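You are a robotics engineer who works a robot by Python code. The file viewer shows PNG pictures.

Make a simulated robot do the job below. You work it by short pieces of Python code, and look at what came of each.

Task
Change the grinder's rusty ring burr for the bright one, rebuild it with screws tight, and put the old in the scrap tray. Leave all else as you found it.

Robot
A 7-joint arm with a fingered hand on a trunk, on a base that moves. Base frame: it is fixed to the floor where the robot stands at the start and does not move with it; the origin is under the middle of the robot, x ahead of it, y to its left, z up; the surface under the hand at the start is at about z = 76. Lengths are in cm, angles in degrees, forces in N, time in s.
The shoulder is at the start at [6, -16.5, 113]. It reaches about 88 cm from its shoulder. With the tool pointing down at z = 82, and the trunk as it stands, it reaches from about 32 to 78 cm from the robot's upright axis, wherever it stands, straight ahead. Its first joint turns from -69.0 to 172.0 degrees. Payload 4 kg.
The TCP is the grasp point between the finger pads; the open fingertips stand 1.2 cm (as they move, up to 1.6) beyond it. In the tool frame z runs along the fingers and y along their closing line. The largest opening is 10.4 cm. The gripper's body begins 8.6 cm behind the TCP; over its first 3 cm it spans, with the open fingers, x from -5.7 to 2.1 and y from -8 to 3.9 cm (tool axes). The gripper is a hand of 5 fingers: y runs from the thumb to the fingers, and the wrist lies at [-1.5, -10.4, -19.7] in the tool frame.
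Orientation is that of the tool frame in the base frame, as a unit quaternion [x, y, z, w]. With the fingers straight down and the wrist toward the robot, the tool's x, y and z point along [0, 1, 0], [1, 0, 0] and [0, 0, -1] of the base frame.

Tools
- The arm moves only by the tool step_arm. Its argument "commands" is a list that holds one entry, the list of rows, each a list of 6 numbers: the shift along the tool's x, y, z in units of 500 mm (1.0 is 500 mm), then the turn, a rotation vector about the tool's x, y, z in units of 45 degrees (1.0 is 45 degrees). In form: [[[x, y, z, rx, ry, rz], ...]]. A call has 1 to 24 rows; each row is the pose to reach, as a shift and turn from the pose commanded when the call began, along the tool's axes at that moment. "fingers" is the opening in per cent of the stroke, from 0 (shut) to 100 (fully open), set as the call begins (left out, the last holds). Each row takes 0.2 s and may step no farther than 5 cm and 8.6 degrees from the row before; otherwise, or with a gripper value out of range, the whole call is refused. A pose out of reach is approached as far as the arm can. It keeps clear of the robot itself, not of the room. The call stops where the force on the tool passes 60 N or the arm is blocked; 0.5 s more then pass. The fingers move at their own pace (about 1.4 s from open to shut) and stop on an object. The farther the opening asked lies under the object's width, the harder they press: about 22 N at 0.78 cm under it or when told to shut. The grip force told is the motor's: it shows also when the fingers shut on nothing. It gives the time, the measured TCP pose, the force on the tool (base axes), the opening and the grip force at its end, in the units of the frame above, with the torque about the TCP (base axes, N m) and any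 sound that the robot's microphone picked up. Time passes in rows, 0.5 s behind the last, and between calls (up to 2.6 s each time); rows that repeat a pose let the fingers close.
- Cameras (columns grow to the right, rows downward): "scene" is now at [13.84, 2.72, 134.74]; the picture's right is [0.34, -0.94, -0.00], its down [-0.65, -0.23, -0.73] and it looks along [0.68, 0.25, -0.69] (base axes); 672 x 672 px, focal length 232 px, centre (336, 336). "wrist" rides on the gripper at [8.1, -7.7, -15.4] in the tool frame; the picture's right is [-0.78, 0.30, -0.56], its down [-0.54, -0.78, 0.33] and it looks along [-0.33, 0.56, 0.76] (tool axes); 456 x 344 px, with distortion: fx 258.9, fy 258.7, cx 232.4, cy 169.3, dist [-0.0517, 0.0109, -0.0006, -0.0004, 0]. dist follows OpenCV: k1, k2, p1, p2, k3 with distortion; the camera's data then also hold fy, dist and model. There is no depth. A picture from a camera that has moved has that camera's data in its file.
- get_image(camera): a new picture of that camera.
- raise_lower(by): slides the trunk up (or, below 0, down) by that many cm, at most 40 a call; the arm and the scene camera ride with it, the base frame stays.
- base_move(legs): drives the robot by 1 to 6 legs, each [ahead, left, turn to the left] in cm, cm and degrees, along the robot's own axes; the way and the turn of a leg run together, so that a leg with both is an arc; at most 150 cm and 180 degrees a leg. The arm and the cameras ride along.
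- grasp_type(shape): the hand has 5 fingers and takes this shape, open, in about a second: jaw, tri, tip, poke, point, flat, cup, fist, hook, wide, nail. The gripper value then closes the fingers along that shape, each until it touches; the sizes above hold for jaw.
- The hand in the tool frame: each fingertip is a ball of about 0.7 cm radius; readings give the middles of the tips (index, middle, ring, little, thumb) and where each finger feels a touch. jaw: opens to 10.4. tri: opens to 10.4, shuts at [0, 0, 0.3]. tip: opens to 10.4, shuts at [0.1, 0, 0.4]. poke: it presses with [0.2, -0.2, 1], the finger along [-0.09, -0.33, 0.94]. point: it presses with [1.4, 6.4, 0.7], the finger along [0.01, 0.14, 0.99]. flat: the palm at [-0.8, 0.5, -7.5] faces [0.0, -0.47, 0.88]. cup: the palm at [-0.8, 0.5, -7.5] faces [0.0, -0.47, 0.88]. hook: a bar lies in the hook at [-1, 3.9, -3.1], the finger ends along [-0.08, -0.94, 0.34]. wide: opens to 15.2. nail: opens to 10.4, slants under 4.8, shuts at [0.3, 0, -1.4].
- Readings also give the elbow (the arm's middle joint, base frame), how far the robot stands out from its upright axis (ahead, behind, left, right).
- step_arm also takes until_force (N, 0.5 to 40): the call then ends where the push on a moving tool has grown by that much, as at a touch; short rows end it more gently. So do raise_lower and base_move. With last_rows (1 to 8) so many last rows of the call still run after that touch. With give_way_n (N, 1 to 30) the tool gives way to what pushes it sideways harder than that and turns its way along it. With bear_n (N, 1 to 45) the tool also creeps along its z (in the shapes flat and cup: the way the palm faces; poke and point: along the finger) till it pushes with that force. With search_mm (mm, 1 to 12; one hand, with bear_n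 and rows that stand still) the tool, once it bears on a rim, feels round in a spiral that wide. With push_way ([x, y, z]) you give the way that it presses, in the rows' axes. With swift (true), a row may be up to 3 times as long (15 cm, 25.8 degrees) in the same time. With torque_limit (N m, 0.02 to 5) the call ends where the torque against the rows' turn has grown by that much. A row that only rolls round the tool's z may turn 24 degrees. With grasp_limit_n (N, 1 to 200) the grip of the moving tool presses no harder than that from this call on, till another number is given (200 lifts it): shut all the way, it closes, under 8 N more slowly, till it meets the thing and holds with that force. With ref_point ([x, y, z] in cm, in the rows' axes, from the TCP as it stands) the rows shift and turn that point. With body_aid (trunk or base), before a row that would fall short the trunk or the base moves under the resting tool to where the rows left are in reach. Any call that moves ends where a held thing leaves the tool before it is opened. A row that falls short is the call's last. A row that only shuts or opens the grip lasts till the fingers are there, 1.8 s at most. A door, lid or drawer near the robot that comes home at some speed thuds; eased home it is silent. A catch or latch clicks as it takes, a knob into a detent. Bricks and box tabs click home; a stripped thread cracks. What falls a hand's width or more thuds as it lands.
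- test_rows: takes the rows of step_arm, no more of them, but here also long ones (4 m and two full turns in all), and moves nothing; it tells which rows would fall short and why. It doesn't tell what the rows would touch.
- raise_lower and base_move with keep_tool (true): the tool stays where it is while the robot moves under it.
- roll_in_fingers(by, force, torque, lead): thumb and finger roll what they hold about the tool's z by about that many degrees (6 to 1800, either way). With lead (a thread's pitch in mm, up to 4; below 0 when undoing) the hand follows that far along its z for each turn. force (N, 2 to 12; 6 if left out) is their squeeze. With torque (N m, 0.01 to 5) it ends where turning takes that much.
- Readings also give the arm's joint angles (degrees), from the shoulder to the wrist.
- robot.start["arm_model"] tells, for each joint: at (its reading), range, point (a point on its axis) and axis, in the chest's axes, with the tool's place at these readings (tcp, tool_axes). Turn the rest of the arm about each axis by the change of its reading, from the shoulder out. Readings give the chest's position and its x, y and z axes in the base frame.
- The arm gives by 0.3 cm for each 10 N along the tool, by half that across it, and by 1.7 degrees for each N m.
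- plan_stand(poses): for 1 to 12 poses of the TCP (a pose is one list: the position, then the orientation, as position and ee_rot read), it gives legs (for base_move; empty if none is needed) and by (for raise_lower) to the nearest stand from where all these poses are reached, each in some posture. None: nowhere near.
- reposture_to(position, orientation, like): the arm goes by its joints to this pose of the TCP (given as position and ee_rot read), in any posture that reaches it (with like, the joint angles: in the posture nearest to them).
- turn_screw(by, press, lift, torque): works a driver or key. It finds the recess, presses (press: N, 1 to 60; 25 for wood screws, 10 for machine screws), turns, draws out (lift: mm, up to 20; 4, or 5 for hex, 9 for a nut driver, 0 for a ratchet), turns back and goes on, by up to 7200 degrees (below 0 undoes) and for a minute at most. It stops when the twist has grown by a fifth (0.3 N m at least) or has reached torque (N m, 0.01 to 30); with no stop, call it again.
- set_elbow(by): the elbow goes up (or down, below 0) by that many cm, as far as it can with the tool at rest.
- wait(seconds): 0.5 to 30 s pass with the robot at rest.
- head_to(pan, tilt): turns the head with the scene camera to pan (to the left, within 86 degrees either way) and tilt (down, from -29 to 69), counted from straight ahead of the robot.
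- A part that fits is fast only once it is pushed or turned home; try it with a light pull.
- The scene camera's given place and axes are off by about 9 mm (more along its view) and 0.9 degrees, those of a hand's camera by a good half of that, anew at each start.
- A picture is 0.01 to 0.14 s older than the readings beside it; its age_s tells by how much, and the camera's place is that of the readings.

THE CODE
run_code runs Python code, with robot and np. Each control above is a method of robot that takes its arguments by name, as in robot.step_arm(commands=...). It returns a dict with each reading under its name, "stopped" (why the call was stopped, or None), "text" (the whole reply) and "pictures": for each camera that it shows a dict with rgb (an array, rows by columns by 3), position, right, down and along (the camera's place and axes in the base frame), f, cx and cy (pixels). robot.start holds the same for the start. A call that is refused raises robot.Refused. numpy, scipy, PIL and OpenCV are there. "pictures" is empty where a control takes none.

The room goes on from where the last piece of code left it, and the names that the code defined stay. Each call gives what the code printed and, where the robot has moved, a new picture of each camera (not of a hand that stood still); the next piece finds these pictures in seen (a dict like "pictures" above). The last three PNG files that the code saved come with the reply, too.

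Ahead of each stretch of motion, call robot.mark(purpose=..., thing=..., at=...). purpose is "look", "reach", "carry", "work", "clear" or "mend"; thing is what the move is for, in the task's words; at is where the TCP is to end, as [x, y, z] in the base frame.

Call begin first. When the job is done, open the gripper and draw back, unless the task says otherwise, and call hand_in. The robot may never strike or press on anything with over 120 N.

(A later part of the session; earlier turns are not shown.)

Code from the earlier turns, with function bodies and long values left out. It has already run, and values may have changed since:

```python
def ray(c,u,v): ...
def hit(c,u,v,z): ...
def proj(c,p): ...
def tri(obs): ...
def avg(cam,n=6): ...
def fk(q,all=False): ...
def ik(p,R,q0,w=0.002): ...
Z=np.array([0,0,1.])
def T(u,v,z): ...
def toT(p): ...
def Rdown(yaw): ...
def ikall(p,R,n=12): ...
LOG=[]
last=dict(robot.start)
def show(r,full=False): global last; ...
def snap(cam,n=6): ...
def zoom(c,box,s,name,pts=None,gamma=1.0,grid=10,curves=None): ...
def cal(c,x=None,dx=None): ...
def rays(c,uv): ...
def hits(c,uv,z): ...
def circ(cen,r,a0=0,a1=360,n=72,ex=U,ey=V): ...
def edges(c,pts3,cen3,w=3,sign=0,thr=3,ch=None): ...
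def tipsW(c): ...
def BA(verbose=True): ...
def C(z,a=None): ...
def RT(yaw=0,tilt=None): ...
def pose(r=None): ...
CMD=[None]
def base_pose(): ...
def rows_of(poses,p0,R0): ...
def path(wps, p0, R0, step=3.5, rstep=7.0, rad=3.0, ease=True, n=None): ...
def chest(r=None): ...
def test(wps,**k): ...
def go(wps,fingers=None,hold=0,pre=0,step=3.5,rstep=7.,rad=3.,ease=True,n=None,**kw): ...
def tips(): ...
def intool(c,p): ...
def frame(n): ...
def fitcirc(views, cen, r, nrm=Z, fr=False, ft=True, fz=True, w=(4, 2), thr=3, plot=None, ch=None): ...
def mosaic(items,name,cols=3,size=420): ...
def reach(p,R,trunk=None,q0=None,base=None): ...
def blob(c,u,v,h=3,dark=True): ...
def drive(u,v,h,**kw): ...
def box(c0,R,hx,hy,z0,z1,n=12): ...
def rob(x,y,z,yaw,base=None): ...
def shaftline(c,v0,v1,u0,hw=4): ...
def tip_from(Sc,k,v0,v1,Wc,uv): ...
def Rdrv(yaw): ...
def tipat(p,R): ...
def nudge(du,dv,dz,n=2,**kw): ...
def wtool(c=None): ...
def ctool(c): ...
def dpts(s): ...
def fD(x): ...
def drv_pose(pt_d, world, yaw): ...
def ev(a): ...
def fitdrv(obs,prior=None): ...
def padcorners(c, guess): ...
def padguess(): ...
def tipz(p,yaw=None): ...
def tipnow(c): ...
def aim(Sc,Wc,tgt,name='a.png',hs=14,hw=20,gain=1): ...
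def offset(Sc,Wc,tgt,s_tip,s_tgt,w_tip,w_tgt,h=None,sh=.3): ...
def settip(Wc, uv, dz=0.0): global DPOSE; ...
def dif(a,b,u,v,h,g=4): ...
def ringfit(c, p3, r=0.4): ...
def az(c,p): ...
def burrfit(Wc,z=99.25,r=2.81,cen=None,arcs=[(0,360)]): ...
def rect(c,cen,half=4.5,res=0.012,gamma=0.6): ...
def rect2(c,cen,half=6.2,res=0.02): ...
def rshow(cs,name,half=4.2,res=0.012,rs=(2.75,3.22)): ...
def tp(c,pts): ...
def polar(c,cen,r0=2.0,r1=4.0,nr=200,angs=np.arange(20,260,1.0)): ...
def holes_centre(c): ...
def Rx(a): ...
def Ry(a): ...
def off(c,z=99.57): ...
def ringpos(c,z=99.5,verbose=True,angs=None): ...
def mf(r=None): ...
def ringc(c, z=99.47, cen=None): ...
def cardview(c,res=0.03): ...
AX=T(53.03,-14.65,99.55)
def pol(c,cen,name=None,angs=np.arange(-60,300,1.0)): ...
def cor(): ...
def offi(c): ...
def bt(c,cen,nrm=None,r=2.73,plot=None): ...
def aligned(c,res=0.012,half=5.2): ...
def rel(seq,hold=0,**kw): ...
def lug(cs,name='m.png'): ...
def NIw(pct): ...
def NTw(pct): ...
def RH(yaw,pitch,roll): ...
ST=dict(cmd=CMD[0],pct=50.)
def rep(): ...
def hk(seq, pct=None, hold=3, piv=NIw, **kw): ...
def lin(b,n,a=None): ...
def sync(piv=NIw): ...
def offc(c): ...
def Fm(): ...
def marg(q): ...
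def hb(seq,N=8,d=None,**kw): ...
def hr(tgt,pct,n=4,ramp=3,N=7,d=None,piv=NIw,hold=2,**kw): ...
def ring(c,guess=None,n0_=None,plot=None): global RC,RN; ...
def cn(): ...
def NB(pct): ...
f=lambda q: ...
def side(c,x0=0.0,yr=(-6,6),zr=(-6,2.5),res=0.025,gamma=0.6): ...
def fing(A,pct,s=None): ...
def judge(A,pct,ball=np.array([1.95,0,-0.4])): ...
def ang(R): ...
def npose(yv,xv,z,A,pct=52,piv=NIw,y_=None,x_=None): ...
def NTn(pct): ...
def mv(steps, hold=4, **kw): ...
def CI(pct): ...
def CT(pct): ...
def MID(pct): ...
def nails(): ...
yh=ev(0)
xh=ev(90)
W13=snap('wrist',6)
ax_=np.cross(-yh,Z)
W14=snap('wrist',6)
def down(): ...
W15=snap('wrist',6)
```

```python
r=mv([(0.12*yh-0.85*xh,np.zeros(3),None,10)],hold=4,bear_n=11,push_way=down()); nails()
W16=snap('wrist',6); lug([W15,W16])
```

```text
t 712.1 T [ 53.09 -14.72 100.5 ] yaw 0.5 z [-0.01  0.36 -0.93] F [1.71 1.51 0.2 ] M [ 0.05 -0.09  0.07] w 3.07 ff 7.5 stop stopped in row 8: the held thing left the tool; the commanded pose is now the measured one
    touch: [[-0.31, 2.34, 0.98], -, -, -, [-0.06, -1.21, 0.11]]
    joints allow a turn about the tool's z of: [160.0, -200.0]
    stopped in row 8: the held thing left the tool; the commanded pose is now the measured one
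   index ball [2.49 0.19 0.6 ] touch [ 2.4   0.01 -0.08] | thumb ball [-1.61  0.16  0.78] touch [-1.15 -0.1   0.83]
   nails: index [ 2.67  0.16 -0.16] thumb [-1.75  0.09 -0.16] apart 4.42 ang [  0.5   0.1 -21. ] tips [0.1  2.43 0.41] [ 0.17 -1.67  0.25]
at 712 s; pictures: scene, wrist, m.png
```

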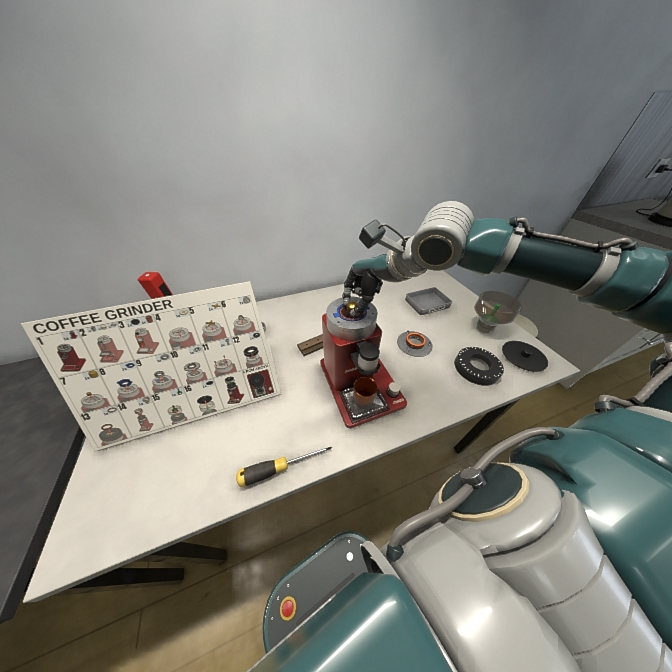

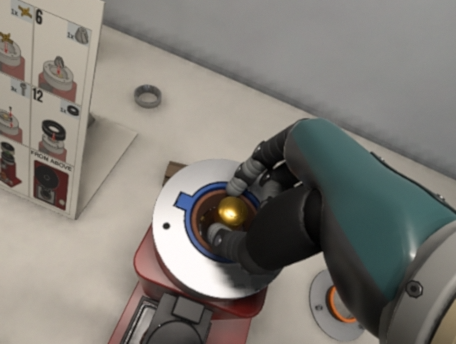

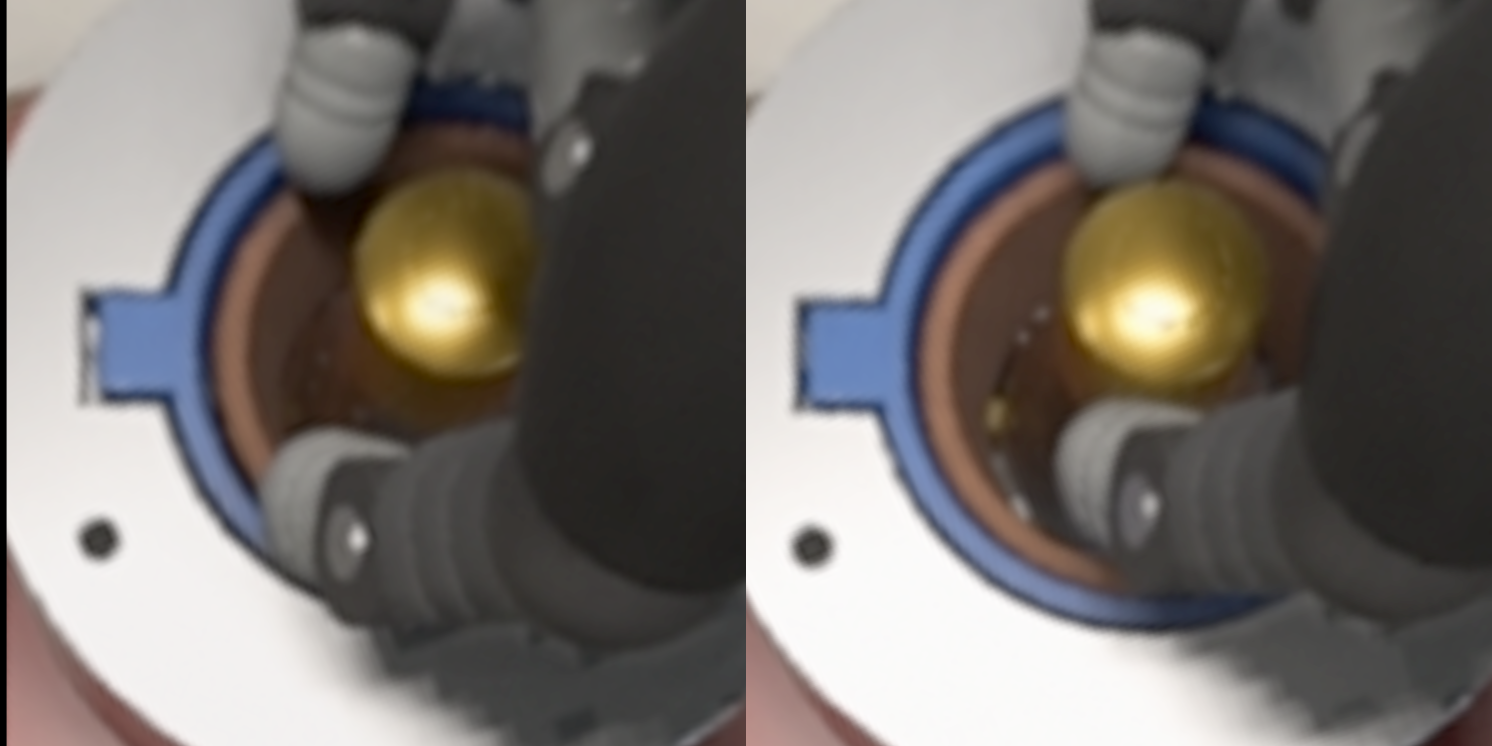

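```python
def CI(pct): return np.array([-0.3,0.82+0.056*pct,1.08])
def CT(pct): return np.array([-0.45,-(0.85+0.056*pct),1.16])
p0,R0=pose(); CMD[0]=(p0,R0)
yh=ev(90); xh=ev(180); A=(89,4,-18); ST['pct']=63
w1=(p0+[0,0,0.8],R0); w1b=(p0+[0,0,3.0],R0)
w2=npose(4.55,-0.25,2.9,A,pct=63,piv=CI); w3=npose(4.55,-0.25,0.45,A,pct=63,piv=CI)
robot.mark(purpose='mend',thing='burr carrier lug',at=list(map(float,w3[0])))
r=show(robot.step_arm(commands=[rows_of([(p0+[0,0,0.3],R0),w1],p0,R0)],fingers=34.0,grasp_limit_n=200)); CMD[0]=None if r['stopped'] else w1
r=go([w1b,w2,w3],rad=1.0,step=2.0,fingers=63)
sync(CI); rep(); nails()
W17=snap('wrist',8); lug([W17])
```

```text
t 713.0 T [ 52.98 -14.62 101.14] yaw 0.2 z [-0.01  0.36 -0.93] F [-0.6  -1.27 -0.1 ] M [-0.03 -0.02 -0.04] w 3.79 ff 0.3 stop None
    joints allow a turn about the tool's z of: [160.0, -200.0]
t 717.1 T [ 53.22 -14.31 101.33] yaw 89.0 z [-0.31 -0.06 -0.95] F [ 0.06 -0.58  0.3 ] M [ 0.03 -0.01 -0.03] w 6.55 ff 0.2 stop None
    joints allow a turn about the tool's z of: [190.0, -60.0]
sync [  4.6   -0.21   0.35  88.98   4.13 -18.19] [ 4.1 18.2 -0. ]
   index ball [ 4.29 -0.14  1.13] touch None | thumb ball [-3.77  0.    1.86] touch None
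   nails: index [ 4.41 -0.21  0.36] thumb [-3.98 -0.11  0.94] apart 8.41 ang [ 89.    4.1 -18.2] tips [0.   3.98 0.38] [ 0.05 -4.11  0.24]
at 717 s; pictures: scene, wrist, m.png
```

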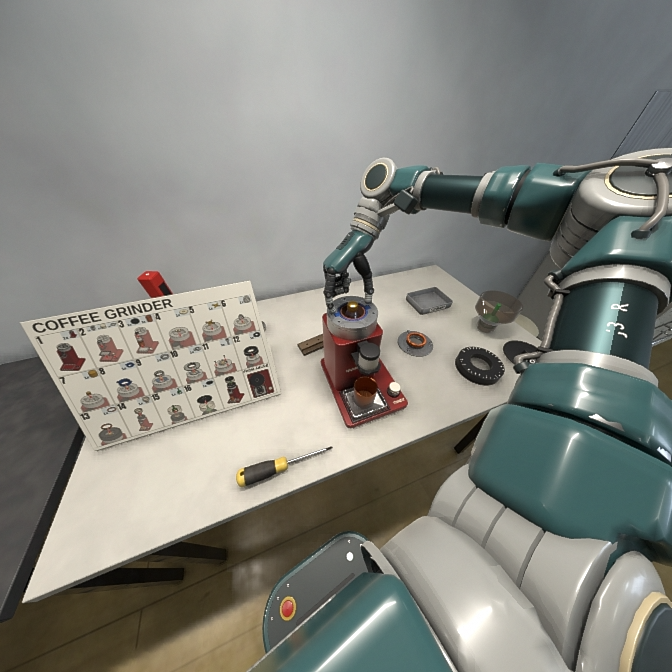

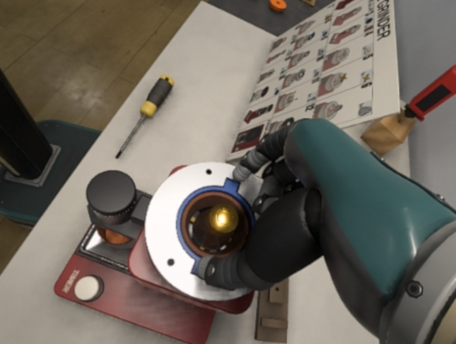

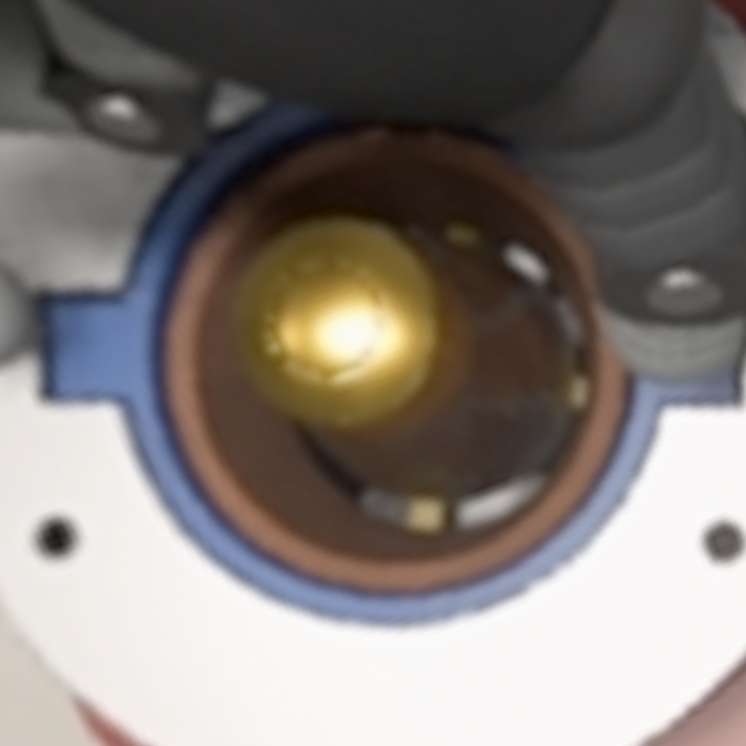

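```python
robot.mark(purpose='work',thing='burr carrier lug',at=list(map(float,npose(3.8,-0.2,-0.1,A,pct=63,piv=CI)[0])))
a1=(4.55,-0.2,-0.15)+A; a2=(3.4,-0.2,-0.15)+A
r=hb(lin(a1,3)+[a1]*2+lin(a2,12,a=a1),N=8,d=np.array([0,0,-1.]),hold=4,piv=CI); nails()
W18=snap('wrist',6); lug([W17,W18])
```

```text
t 721.9 T [ 53.26 -15.04 100.63] yaw 88.9 z [-0.31 -0.05 -0.95] F [1.34 6.34 7.5 ] M [ 0.38 -0.02 -0.02] w 6.63 ff 0.0 stop None
    mean force: [-1.38, 4.78, 7.7]
    touch: [[-0.26, 4.3, 0.88], -, -, -, -]
    joints allow a turn about the tool's z of: [190.0, -60.0]
   index ball [ 3.68 -0.14  0.49] touch [ 3.85 -0.29 -0.07] | thumb ball [-4.51 -0.03  1.09] touch None
   F (yh,xh,z) 4.9 -0.8 7.7
   nails: index [ 3.82 -0.22 -0.28] thumb [-4.7  -0.15  0.17] apart 8.53 ang [ 88.9   3.1 -17.9] tips [0.04 4.1  0.4 ] [ 0.05 -4.11  0.24]
at 722 s; pictures: scene, wrist, m.png
```

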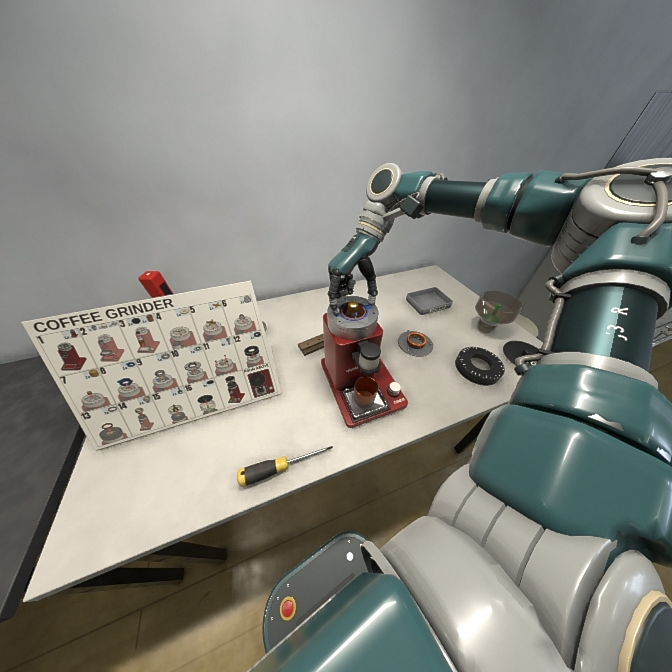

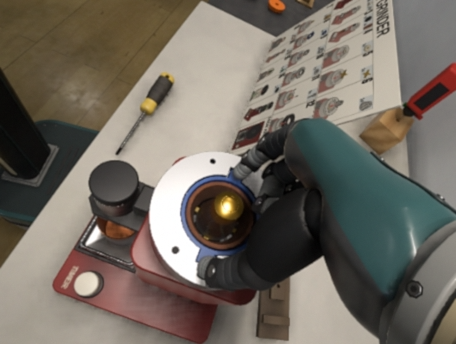

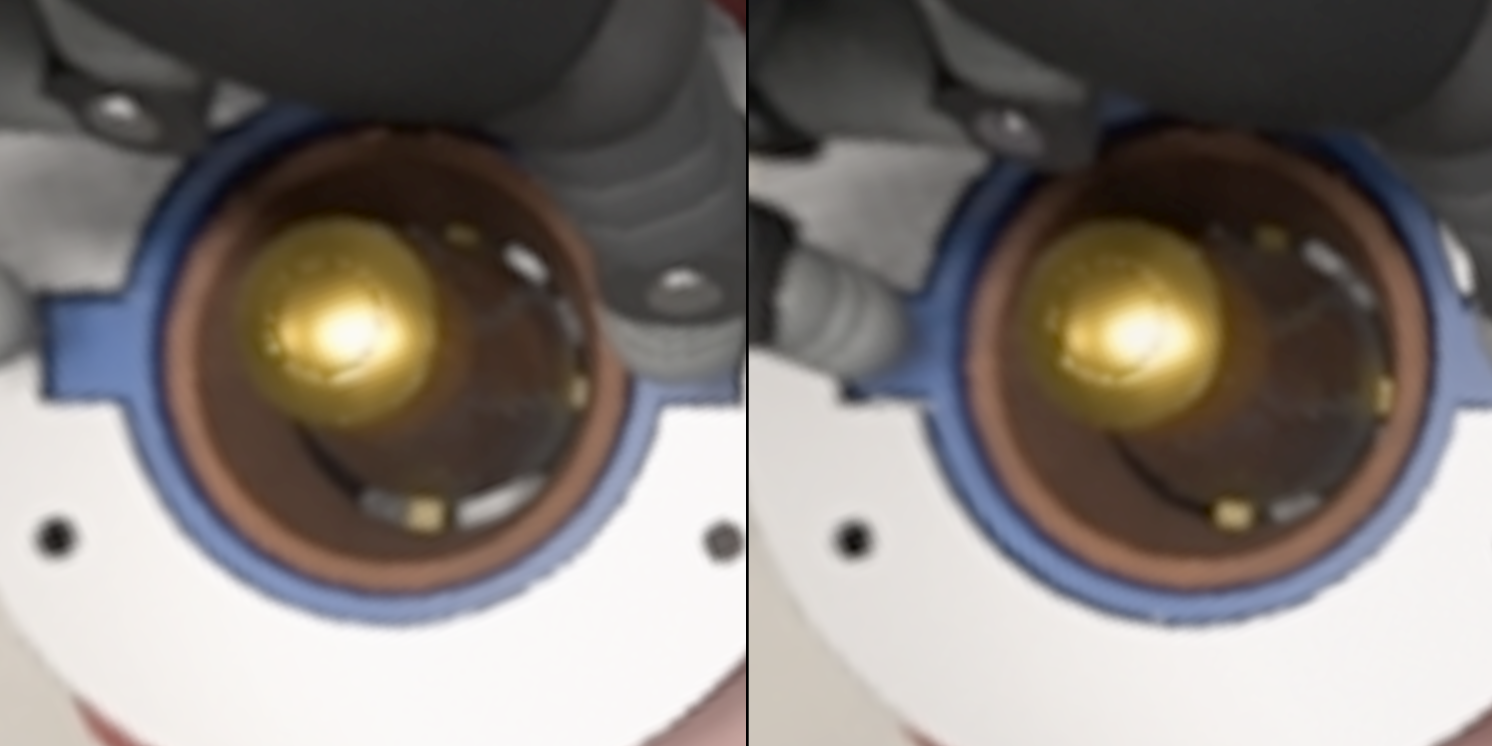

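```python
ax_=np.cross(-yh,Z)
r=mv([(-0.1*yh+0.3*Z,np.zeros(3),None,2),(1.0*Z,-3*ax_,CI(63),7)],hold=4); nails()
W19=snap('wrist',8); lug([W18,W19])
for c in (W17,W18,W19): o=bt(c,AX-0.2*yh+[0,0,0.3],r=2.79)
```

```text
t 724.6 T [ 53.22 -15.18 101.47] yaw 89.1 z [-0.31 -0.01 -0.95] F [-0.33 11.    0.4 ] M [0.13 0.   0.  ] w 6.71 ff 0.0 stop None
    mean force: [-4.04, 9.87, 0.31]
    touch: [[-0.54, 4.25, 0.95], -, -, -, -]
    joints allow a turn about the tool's z of: [200.0, -50.0]
   index ball [ 3.57 -0.09  1.5 ] touch [ 3.7  -0.48  0.8 ] | thumb ball [-4.64 -0.    1.76] touch None
   F (yh,xh,z) 10.6 -0.6 0.3
   nails: index [ 3.74 -0.16  0.74] thumb [-4.79 -0.12  0.83] apart 8.53 ang [ 89.1   0.7 -17.8] tips [0.04 4.1  0.4 ] [ 0.05 -4.11  0.24]
circle [ 53.   -14.63  99.29] tilt [-2.2 -0.6] r 2.79 n [84] med res 0.17
circle [ 53.04 -15.    99.45] tilt [ 2.  -0.4] r 2.79 n [85] med res 0.10
circle [ 53.07 -14.9   99.74] tilt [ 2.3 -6.2] r 2.79 n [90] med res 0.09
at 725 s; pictures: scene, wrist, m.png
```

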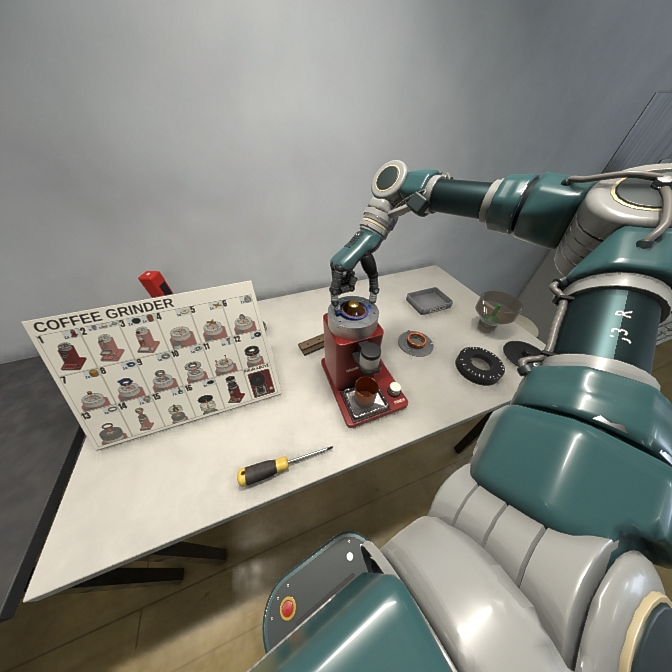

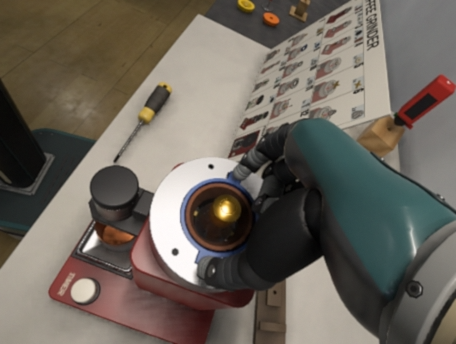

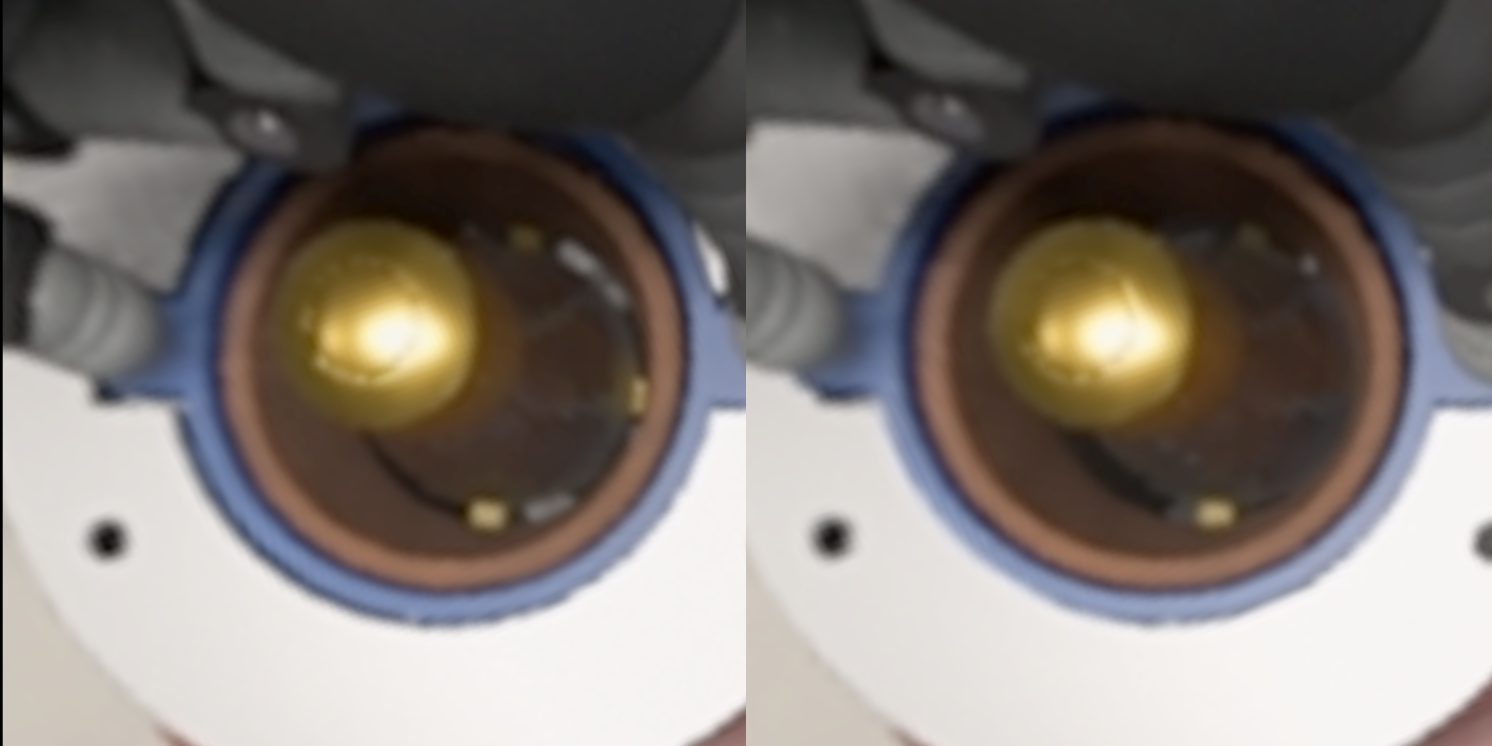

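```python
r=mv([(0.16*Z,np.zeros(3),None,2),(0*Z,np.zeros(3),None,2),(-0.72*Z,-2.8*ax_,CI(63),8)],hold=4); nails()
W20=snap('wrist',8); lug([W19,W20])
o=bt(W20,AX-0.2*yh+[0,0,0.1],r=2.79)
zoom(W20,(165,160,275,300),7,'w.png',gamma=0.8)
```

```text
t 727.9 T [ 53.22 -15.13 101.02] yaw 89.2 z [-0.31  0.04 -0.95] F [ 0.76 14.02  5.5 ] M [-0.12 -0.03  0.07] w 6.58 ff 0.1 stop None
    mean force: [-5.13, 12.74, 5.57]
    touch: [[-0.48, 4.33, 1.03], -, -, -, [-0.53, -4.46, 1.07]]
    joints allow a turn about the tool's z of: [200.0, -50.0]
   index ball [ 3.58 -0.06  1.19] touch [ 3.88 -0.39  0.49] | thumb ball [-4.58 -0.01  1.12] touch [-4.91 -0.3   0.14]
   F (yh,xh,z) 13.7 -0.8 5.6
   nails: index [ 3.78 -0.13  0.44] thumb [-4.69 -0.13  0.19] apart 8.47 ang [ 89.2  -1.9 -17.8] tips [0.05 4.05 0.45] [ 0.05 -4.11  0.24]
circle [ 53.06 -14.84  99.64] tilt [ 1.4 -4.5] r 2.79 n [87] med res 0.10
at 728 s; pictures: scene, wrist, m.png, w.png
```

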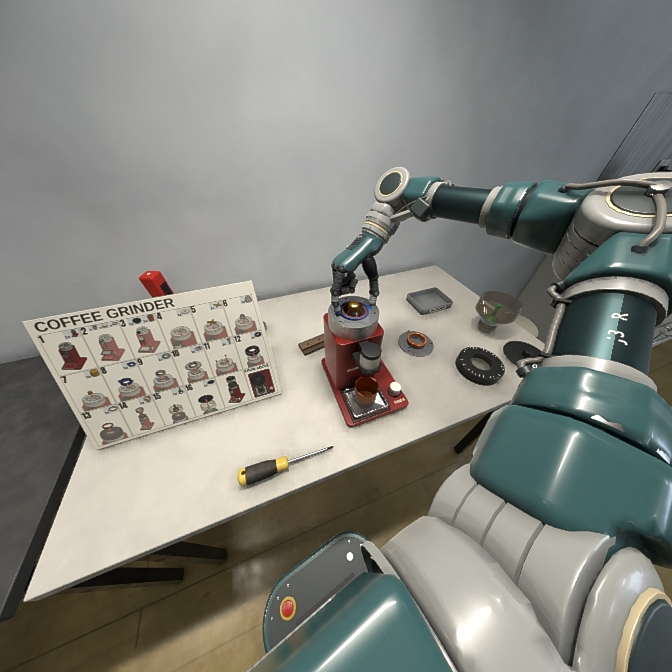

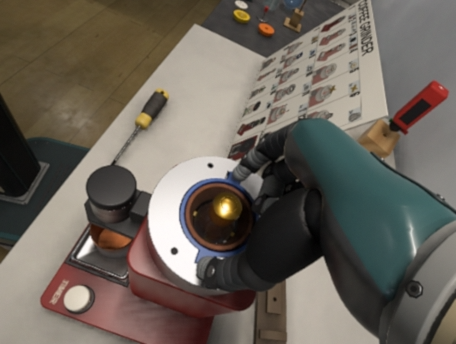

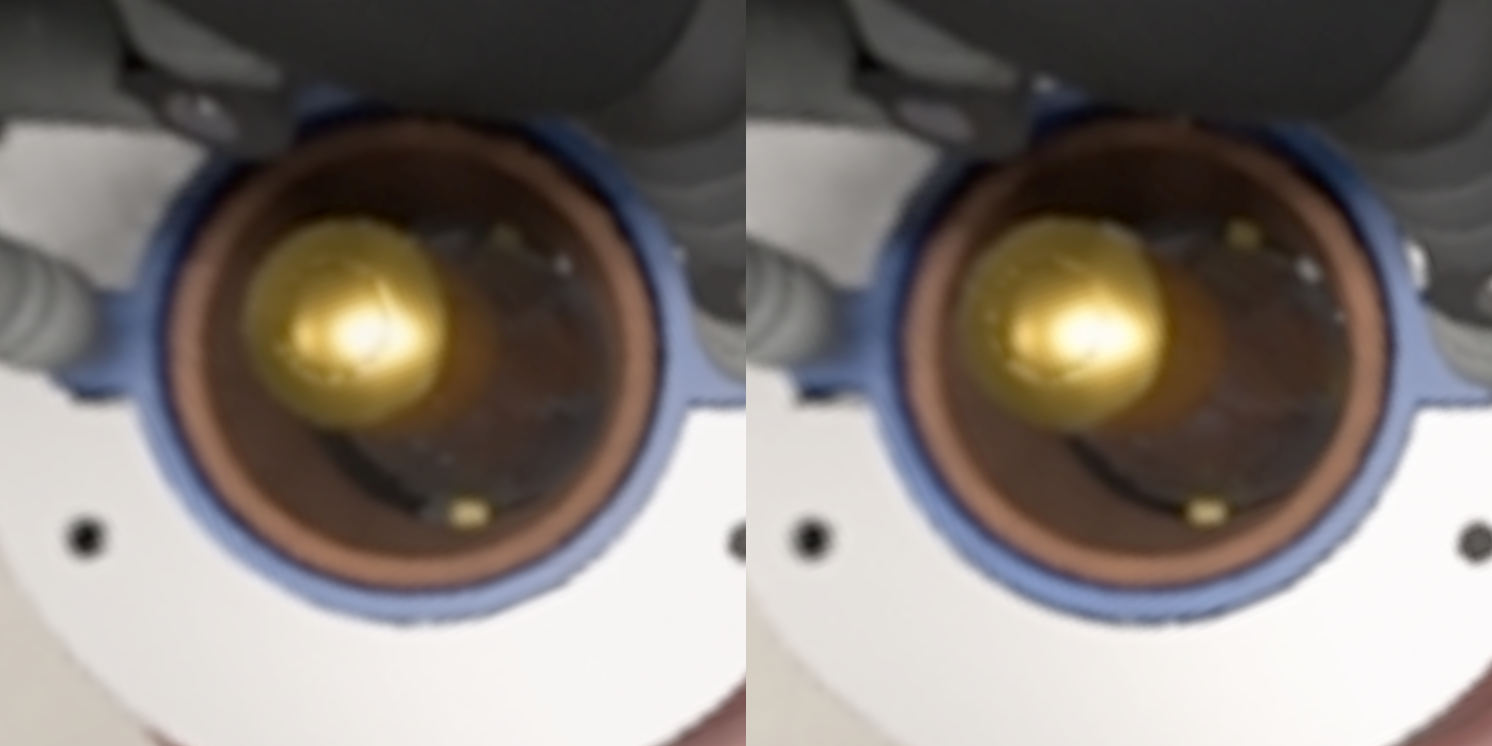

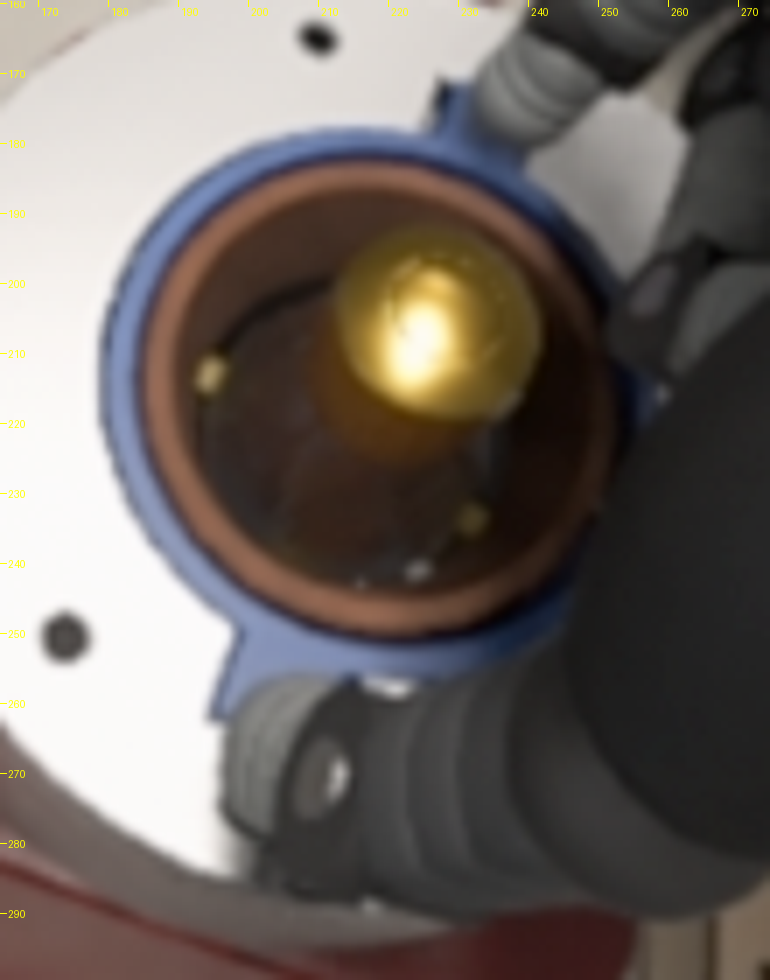

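```python
r=mv([(0*Z,2.0*(-ax_)*-1,CT(63),4)],hold=2); nails()
robot.mark(purpose='reach',thing='burr carrier',at=list(map(float,pose()[0]+0.45*yh)))
r=mv([(0*Z,np.zeros(3),None,1),(0.45*yh,np.zeros(3),None,4)],hold=5,fingers=52.0,grasp_limit_n=15); nails()
W21=snap('wrist',8); lug([W20,W21])
o=bt(W21,AX-0.2*yh+[0,0,0.1],r=2.79)
zoom(W21,(165,160,275,300),7,'w.png',gamma=0.8)
```

```text
t 729.6 T [ 53.41 -15.07 100.88] yaw 89.4 z [-0.31 -0.   -0.95] F [ 0.4  14.41  4.  ] M [-0.01 -0.    0.05] w 6.69 ff 0.1 stop None
    mean force: [-5.0, 11.98, 4.62]
    touch: [[-0.48, 4.31, 1.08], -, -, -, [-0.53, -4.49, 1.09]]
    joints allow a turn about the tool's z of: [200.0, -60.0]
   index ball [ 3.63 -0.24  0.9 ] touch [ 3.88 -0.55  0.14] | thumb ball [-4.53 -0.22  1.13] touch [-4.92 -0.51  0.15]
   F (yh,xh,z) 13.0 -0.6 4.6
   nails: index [ 3.8  -0.31  0.14] thumb [-4.68 -0.34  0.2 ] apart 8.48 ang [ 89.4   0.2 -17.8] tips [0.05 4.05 0.45] [ 0.05 -4.11  0.24]
t 732.7 T [ 53.23 -14.91 100.54] yaw 88.9 z [-0.31  0.01 -0.95] F [1.74 8.14 3.2 ] M [ 0.15 -0.05 -0.01] w 7.08 ff 0.0 stop None
    mean force: [-6.49, 14.02, 3.22]
    touch: [[-0.35, 4.13, 1.13], -, -, -, [-0.83, -5.32, 0.89]]
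    joints allow a turn about the tool's z of: [200.0, -60.0]
   index ball [ 3.64 -0.05  0.67] touch [ 3.88 -0.26 -0.18] | thumb ball [-5.14 -0.24  0.69] touch [-5.58 -0.6  -0.13]
   F (yh,xh,z) 15.4 -0.1 3.2
   nails: index [ 3.82 -0.12 -0.09] thumb [-5.28 -0.35 -0.25] apart 9.10 ang [ 88.9  -0.2 -18. ] tips [0.11 3.89 0.39] [-0.22 -4.88  0.23]
circle [ 52.97 -15.04  99.44] tilt [0.2 1.1] r 2.79 n [88] med res 0.10
at 738 s; pictures: scene, wrist, m.png, w.png
```

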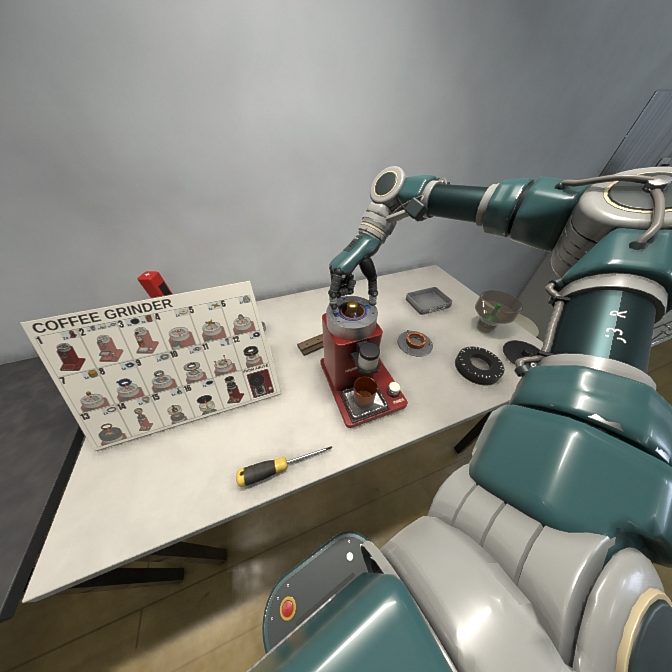

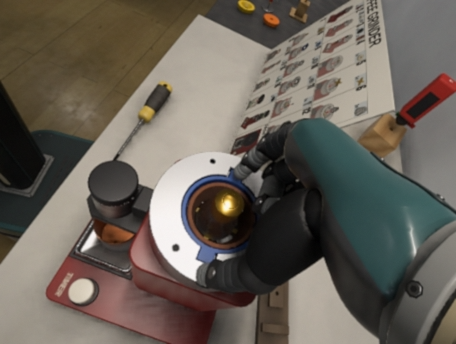

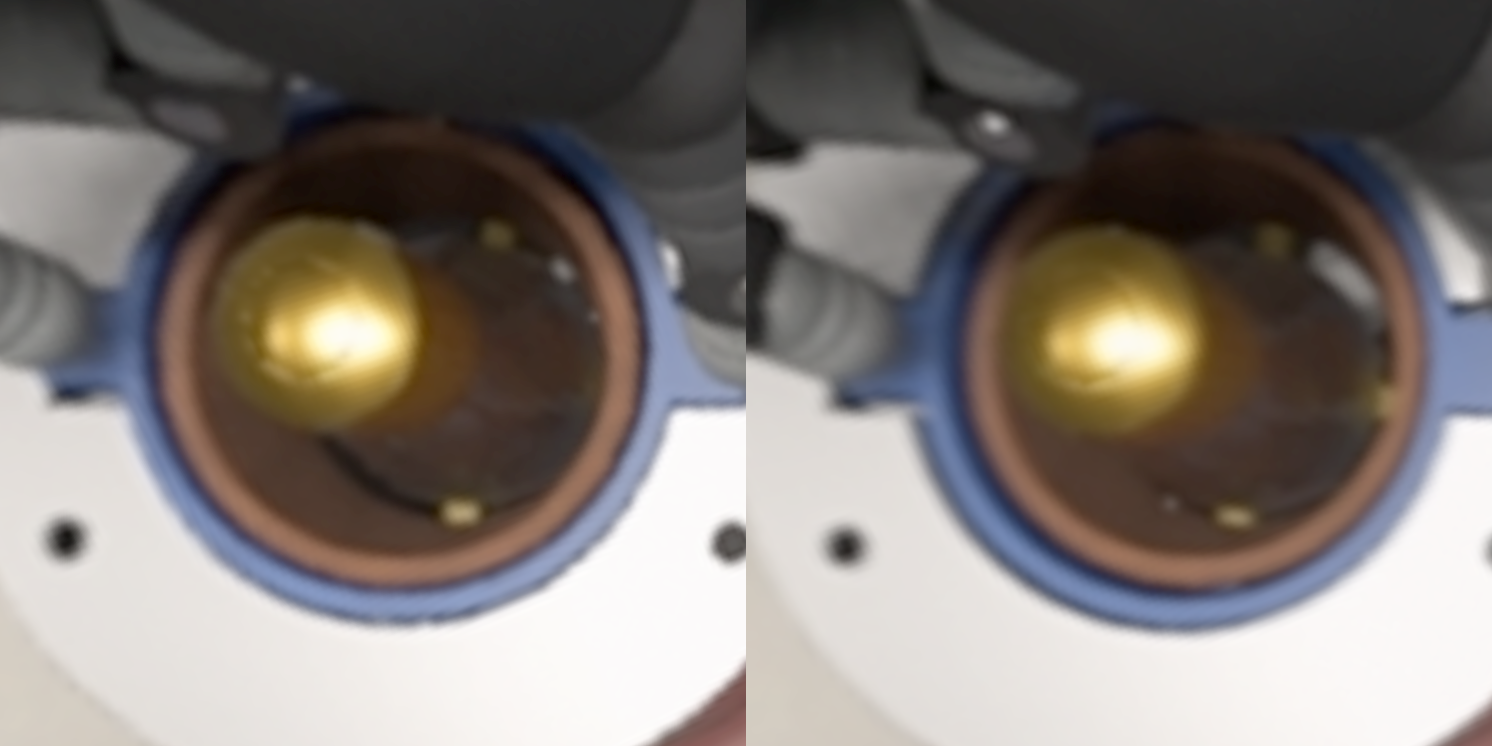

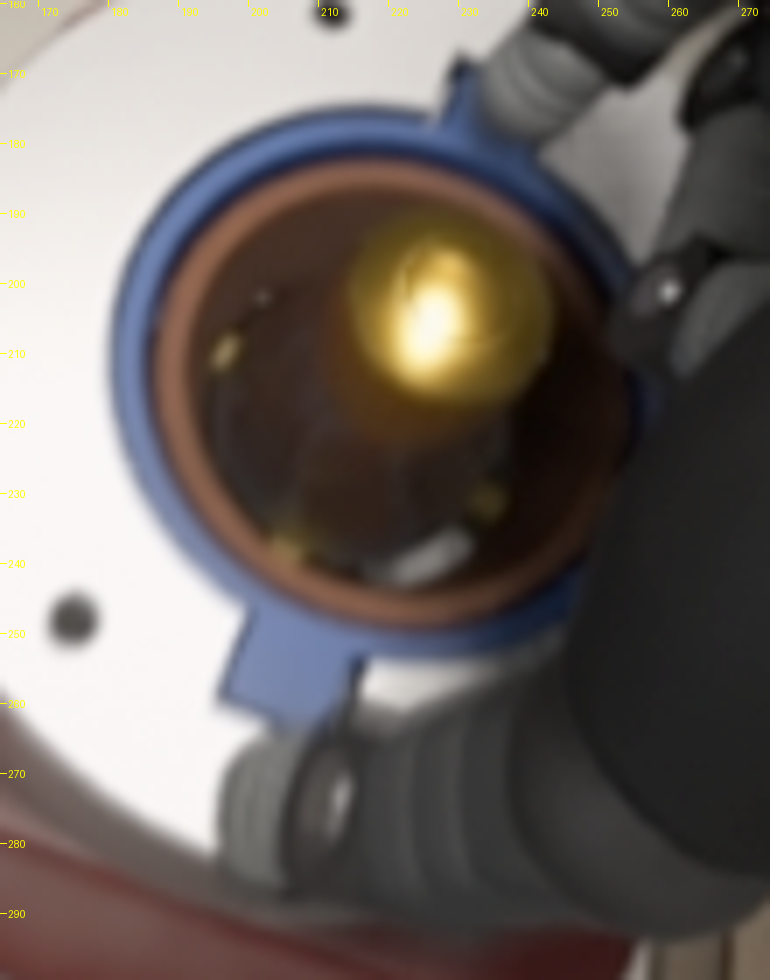

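```python
r=robot.get_image(camera='wrist'); print(r['text'])
```

```text
taken
at 740 s; pictures: none, as the robot has not moved
```

```python
r=show(robot.wait(seconds=0.5)); rep(); nails()
W22=dict(robot.get_image(camera='wrist')['pictures']['wrist']); W22['cam']='wrist'
zoom(W22,(165,160,275,300),7,'w.png',gamma=0.8)
```

```text
t 742.0 T [ 53.2  -15.17 100.67] yaw 90.0 z [-0.31  0.   -0.95] F [-0.78 -3.28  4.1 ] M [ 0.16 -0.01  0.51] w 6.64 ff 0.2 stop None
    mean force: [0.35, -2.75, 4.12]
    touch: [[-0.63, 4.38, 0.98], -, -, -, [-0.65, -4.93, 1.07]]
   index ball [ 3.53 -0.07  0.77] touch [ 3.86 -0.47 -0.01] | thumb ball [-5.08 -0.13  0.82] touch [-5.45 -0.46 -0.1 ]
   F (yh,xh,z) -2.6 0.9 4.1
   nails: index [ 3.71 -0.14  0.01] thumb [-5.22 -0.25 -0.12] apart 8.93 ang [ 90.   -0.  -17.9] tips [-0.01  4.05  0.37] [-0.06 -4.56  0.3 ]
at 743 s; pictures: scene, wrist, w.png
```

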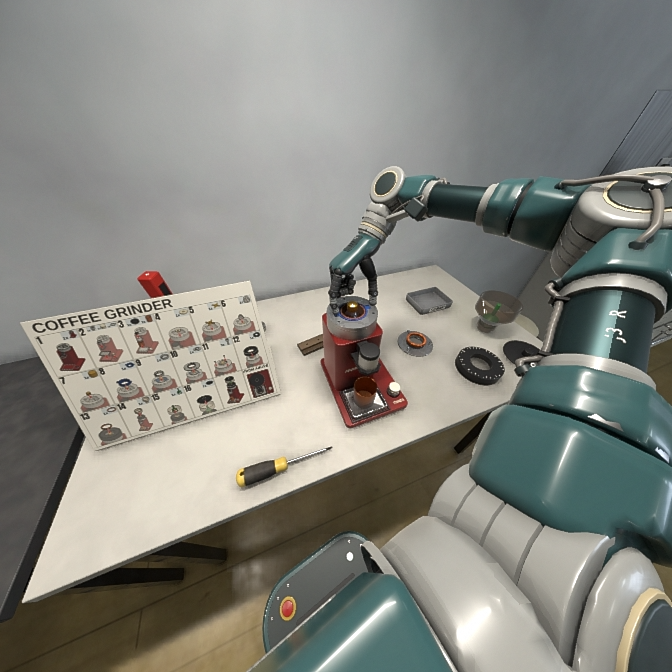

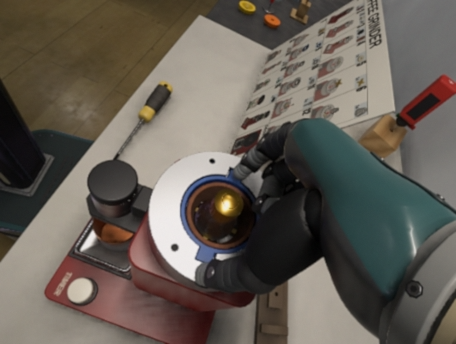

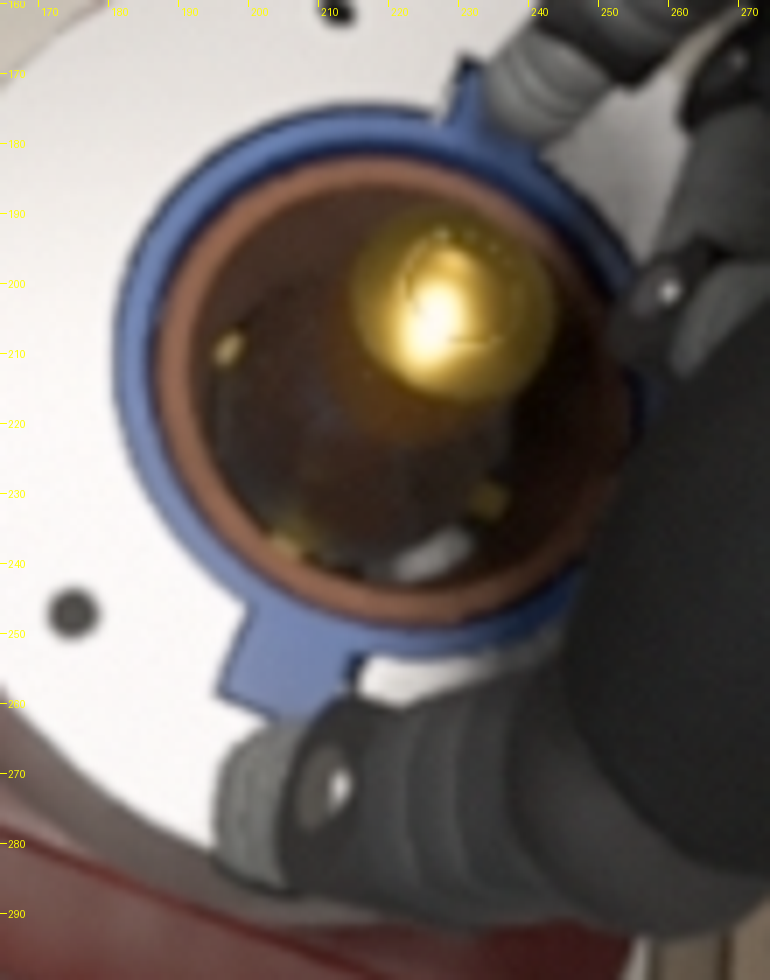

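```python
robot.mark(purpose='mend',thing='burr carrier lug',at=list(map(float,pose()[0]+0.3*Z)))
r=mv([(0*Z,5*ax_,CI(61),3),(-0.25*yh-0.35*Z,np.zeros(3),None,4)],hold=5,fingers=60.5,grasp_limit_n=200,bear_n=8,push_way=down()); ST['pct']=60.5; nails()
W23=snap('wrist',6); zoom(W23,(165,160,275,300),7,'w.png',gamma=0.8)
cc=cal(W21)
for uv in [(230.3,167.8),(196,258.7),(204,262.5),(200.5,247),(216.5,253.5)]:
    q=hit(cc,uv[0],uv[1],99.47)-AX; print(uv,round(q@yh,2),round(q@xh,2))
```

```text
t 746.3 T [ 53.21 -15.03 100.89] yaw 89.1 z [-0.31 -0.07 -0.95] F [-1.54  4.71  7.7 ] M [ 0.37 -0.01  0.08] w 6.64 ff 0.1 stop None
    mean force: [-2.12, 2.97, 8.37]
    touch: [[-0.37, 4.28, 1.05], -, -, -, -]
    joints allow a turn about the tool's z of: [190.0, -60.0]
   index ball [ 3.57 -0.09  0.61] touch [ 3.8  -0.27 -0.11] | thumb ball [-4.43 -0.02  1.39] touch None
   F (yh,xh,z) 3.6 0.6 8.4
   nails: index [ 3.68 -0.17 -0.16] thumb [-4.64 -0.14  0.47] apart 8.34 ang [ 89.1   4.5 -17.9] tips [0.01 3.99 0.44] [ 0.01 -4.04  0.29]
(230.3, 167.8) 3.93 0.65
(196, 258.7) -4.32 0.74
(204, 262.5) -4.37 0.11
(200.5, 247) -3.44 0.72
(216.5, 253.5) -3.45 -0.54
at 746 s; pictures: scene, wrist, w.png
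```

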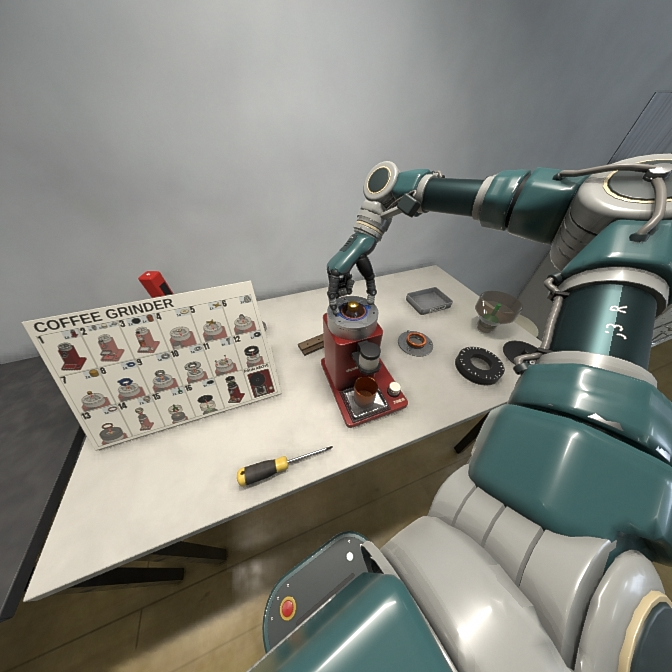

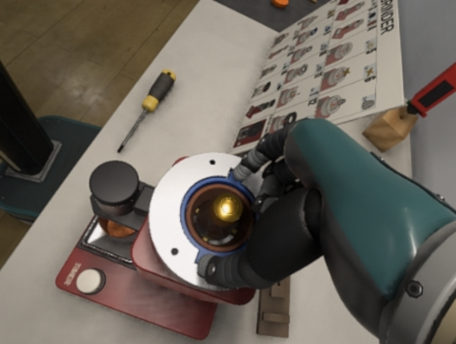

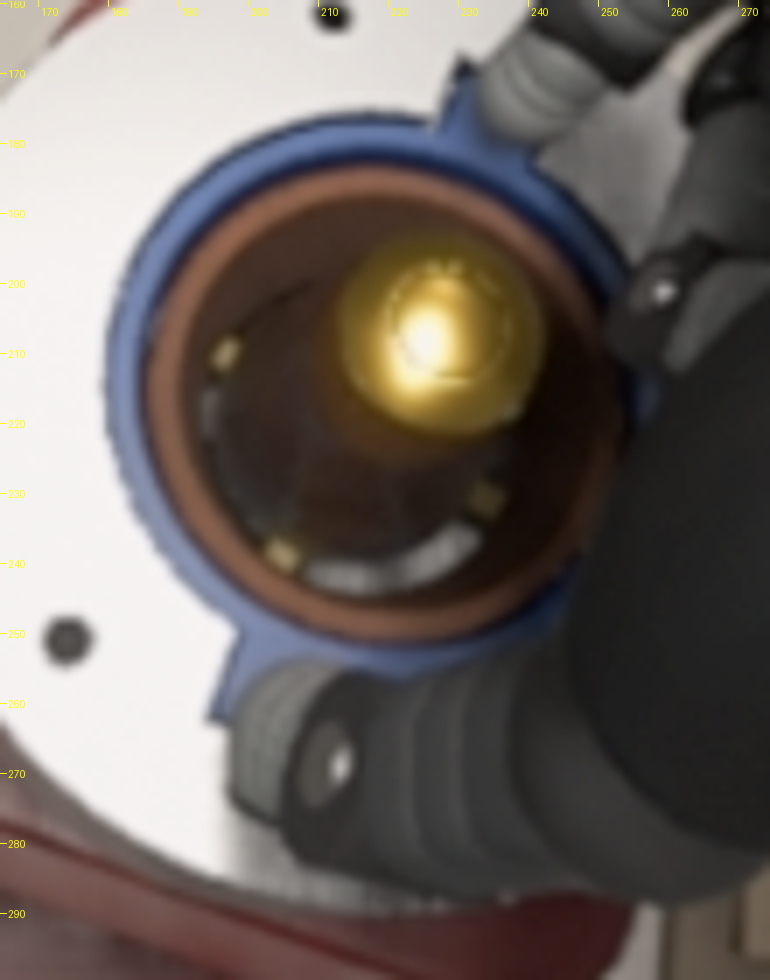

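```python
robot.mark(purpose='work',thing='burr carrier lug',at=list(map(float,pose()[0]+0.3*xh+0.3*Z)))
Z0=np.zeros(3)
r=mv([(0.33*xh,Z0,None,3),(-0.12*yh-0.05*xh+0.3*Z,Z0,None,2),(1.15*Z,-3.6*ax_,CI(61),7)],hold=3); nails()
W24=snap('wrist',4); o=bt(W24,AX-0.2*yh+[0,0,0.3],r=2.79)
if last.get('touch') and Fm()[0]>5:
    r=mv([(-0.98*Z,Z0,None,7)],hold=4); nails()
W25=snap('wrist',6); o=bt(W25,AX-0.2*yh+[0,0,0.1],r=2.79); zoom(W25,(165,160,275,300),7,'w.png',gamma=0.8)
```

```text
t 749.4 T [ 53.   -15.04 101.76] yaw 88.9 z [-0.3  -0.02 -0.95] F [ 1.29 10.45  0.  ] M [ 0.18 -0.03 -0.01] w 6.53 ff 0.2 stop None
    mean force: [-3.96, 10.86, 0.53]
    touch: [[-0.52, 4.2, 1.05], -, -, -, -]
    joints allow a turn about the tool's z of: [200.0, -50.0]
   index ball [3.58 0.09 1.69] touch [ 3.77 -0.23  0.94] | thumb ball [-4.44  0.2   2.04] touch None
   F (yh,xh,z) 11.5 -1.1 0.5
   nails: index [3.74 0.01 0.92] thumb [-4.61  0.08  1.12] apart 8.35 ang [ 88.9   1.5 -17.6] tips [0.01 3.99 0.44] [ 0.01 -4.04  0.29]
circle [ 53.06 -14.94  99.73] tilt [-6.6 -7.4] r 2.79 n [83] med res 0.08
t 751.8 T [ 53.06 -15.   100.88] yaw 89.2 z [-0.31 -0.02 -0.95] F [-1.18 15.05  1.7 ] M [0.24 0.01 0.02] w 6.5 ff 0.1 stop None
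    mean force: [-6.17, 12.59, 0.85]
    touch: [[-0.51, 4.26, 1.11], -, -, -, -]
    joints allow a turn about the tool's z of: [200.0, -60.0]
   index ball [3.47 0.06 0.87] touch [ 3.88 -0.23  0.03] | thumb ball [-4.4   0.13  1.14] touch None
   F (yh,xh,z) 14.0 0.2 0.8
   nails: index [ 3.63 -0.01  0.11] thumb [-4.56  0.01  0.21] apart 8.19 ang [ 89.2   1.2 -17.8] tips [0.02 3.83 0.4 ] [ 0.01 -4.04  0.29]
circle [ 53.   -14.87  99.32] tilt [-2.9 -1.4] r 2.79 n [83] med res 0.09
at 752 s; pictures: scene, wrist, w.png
```

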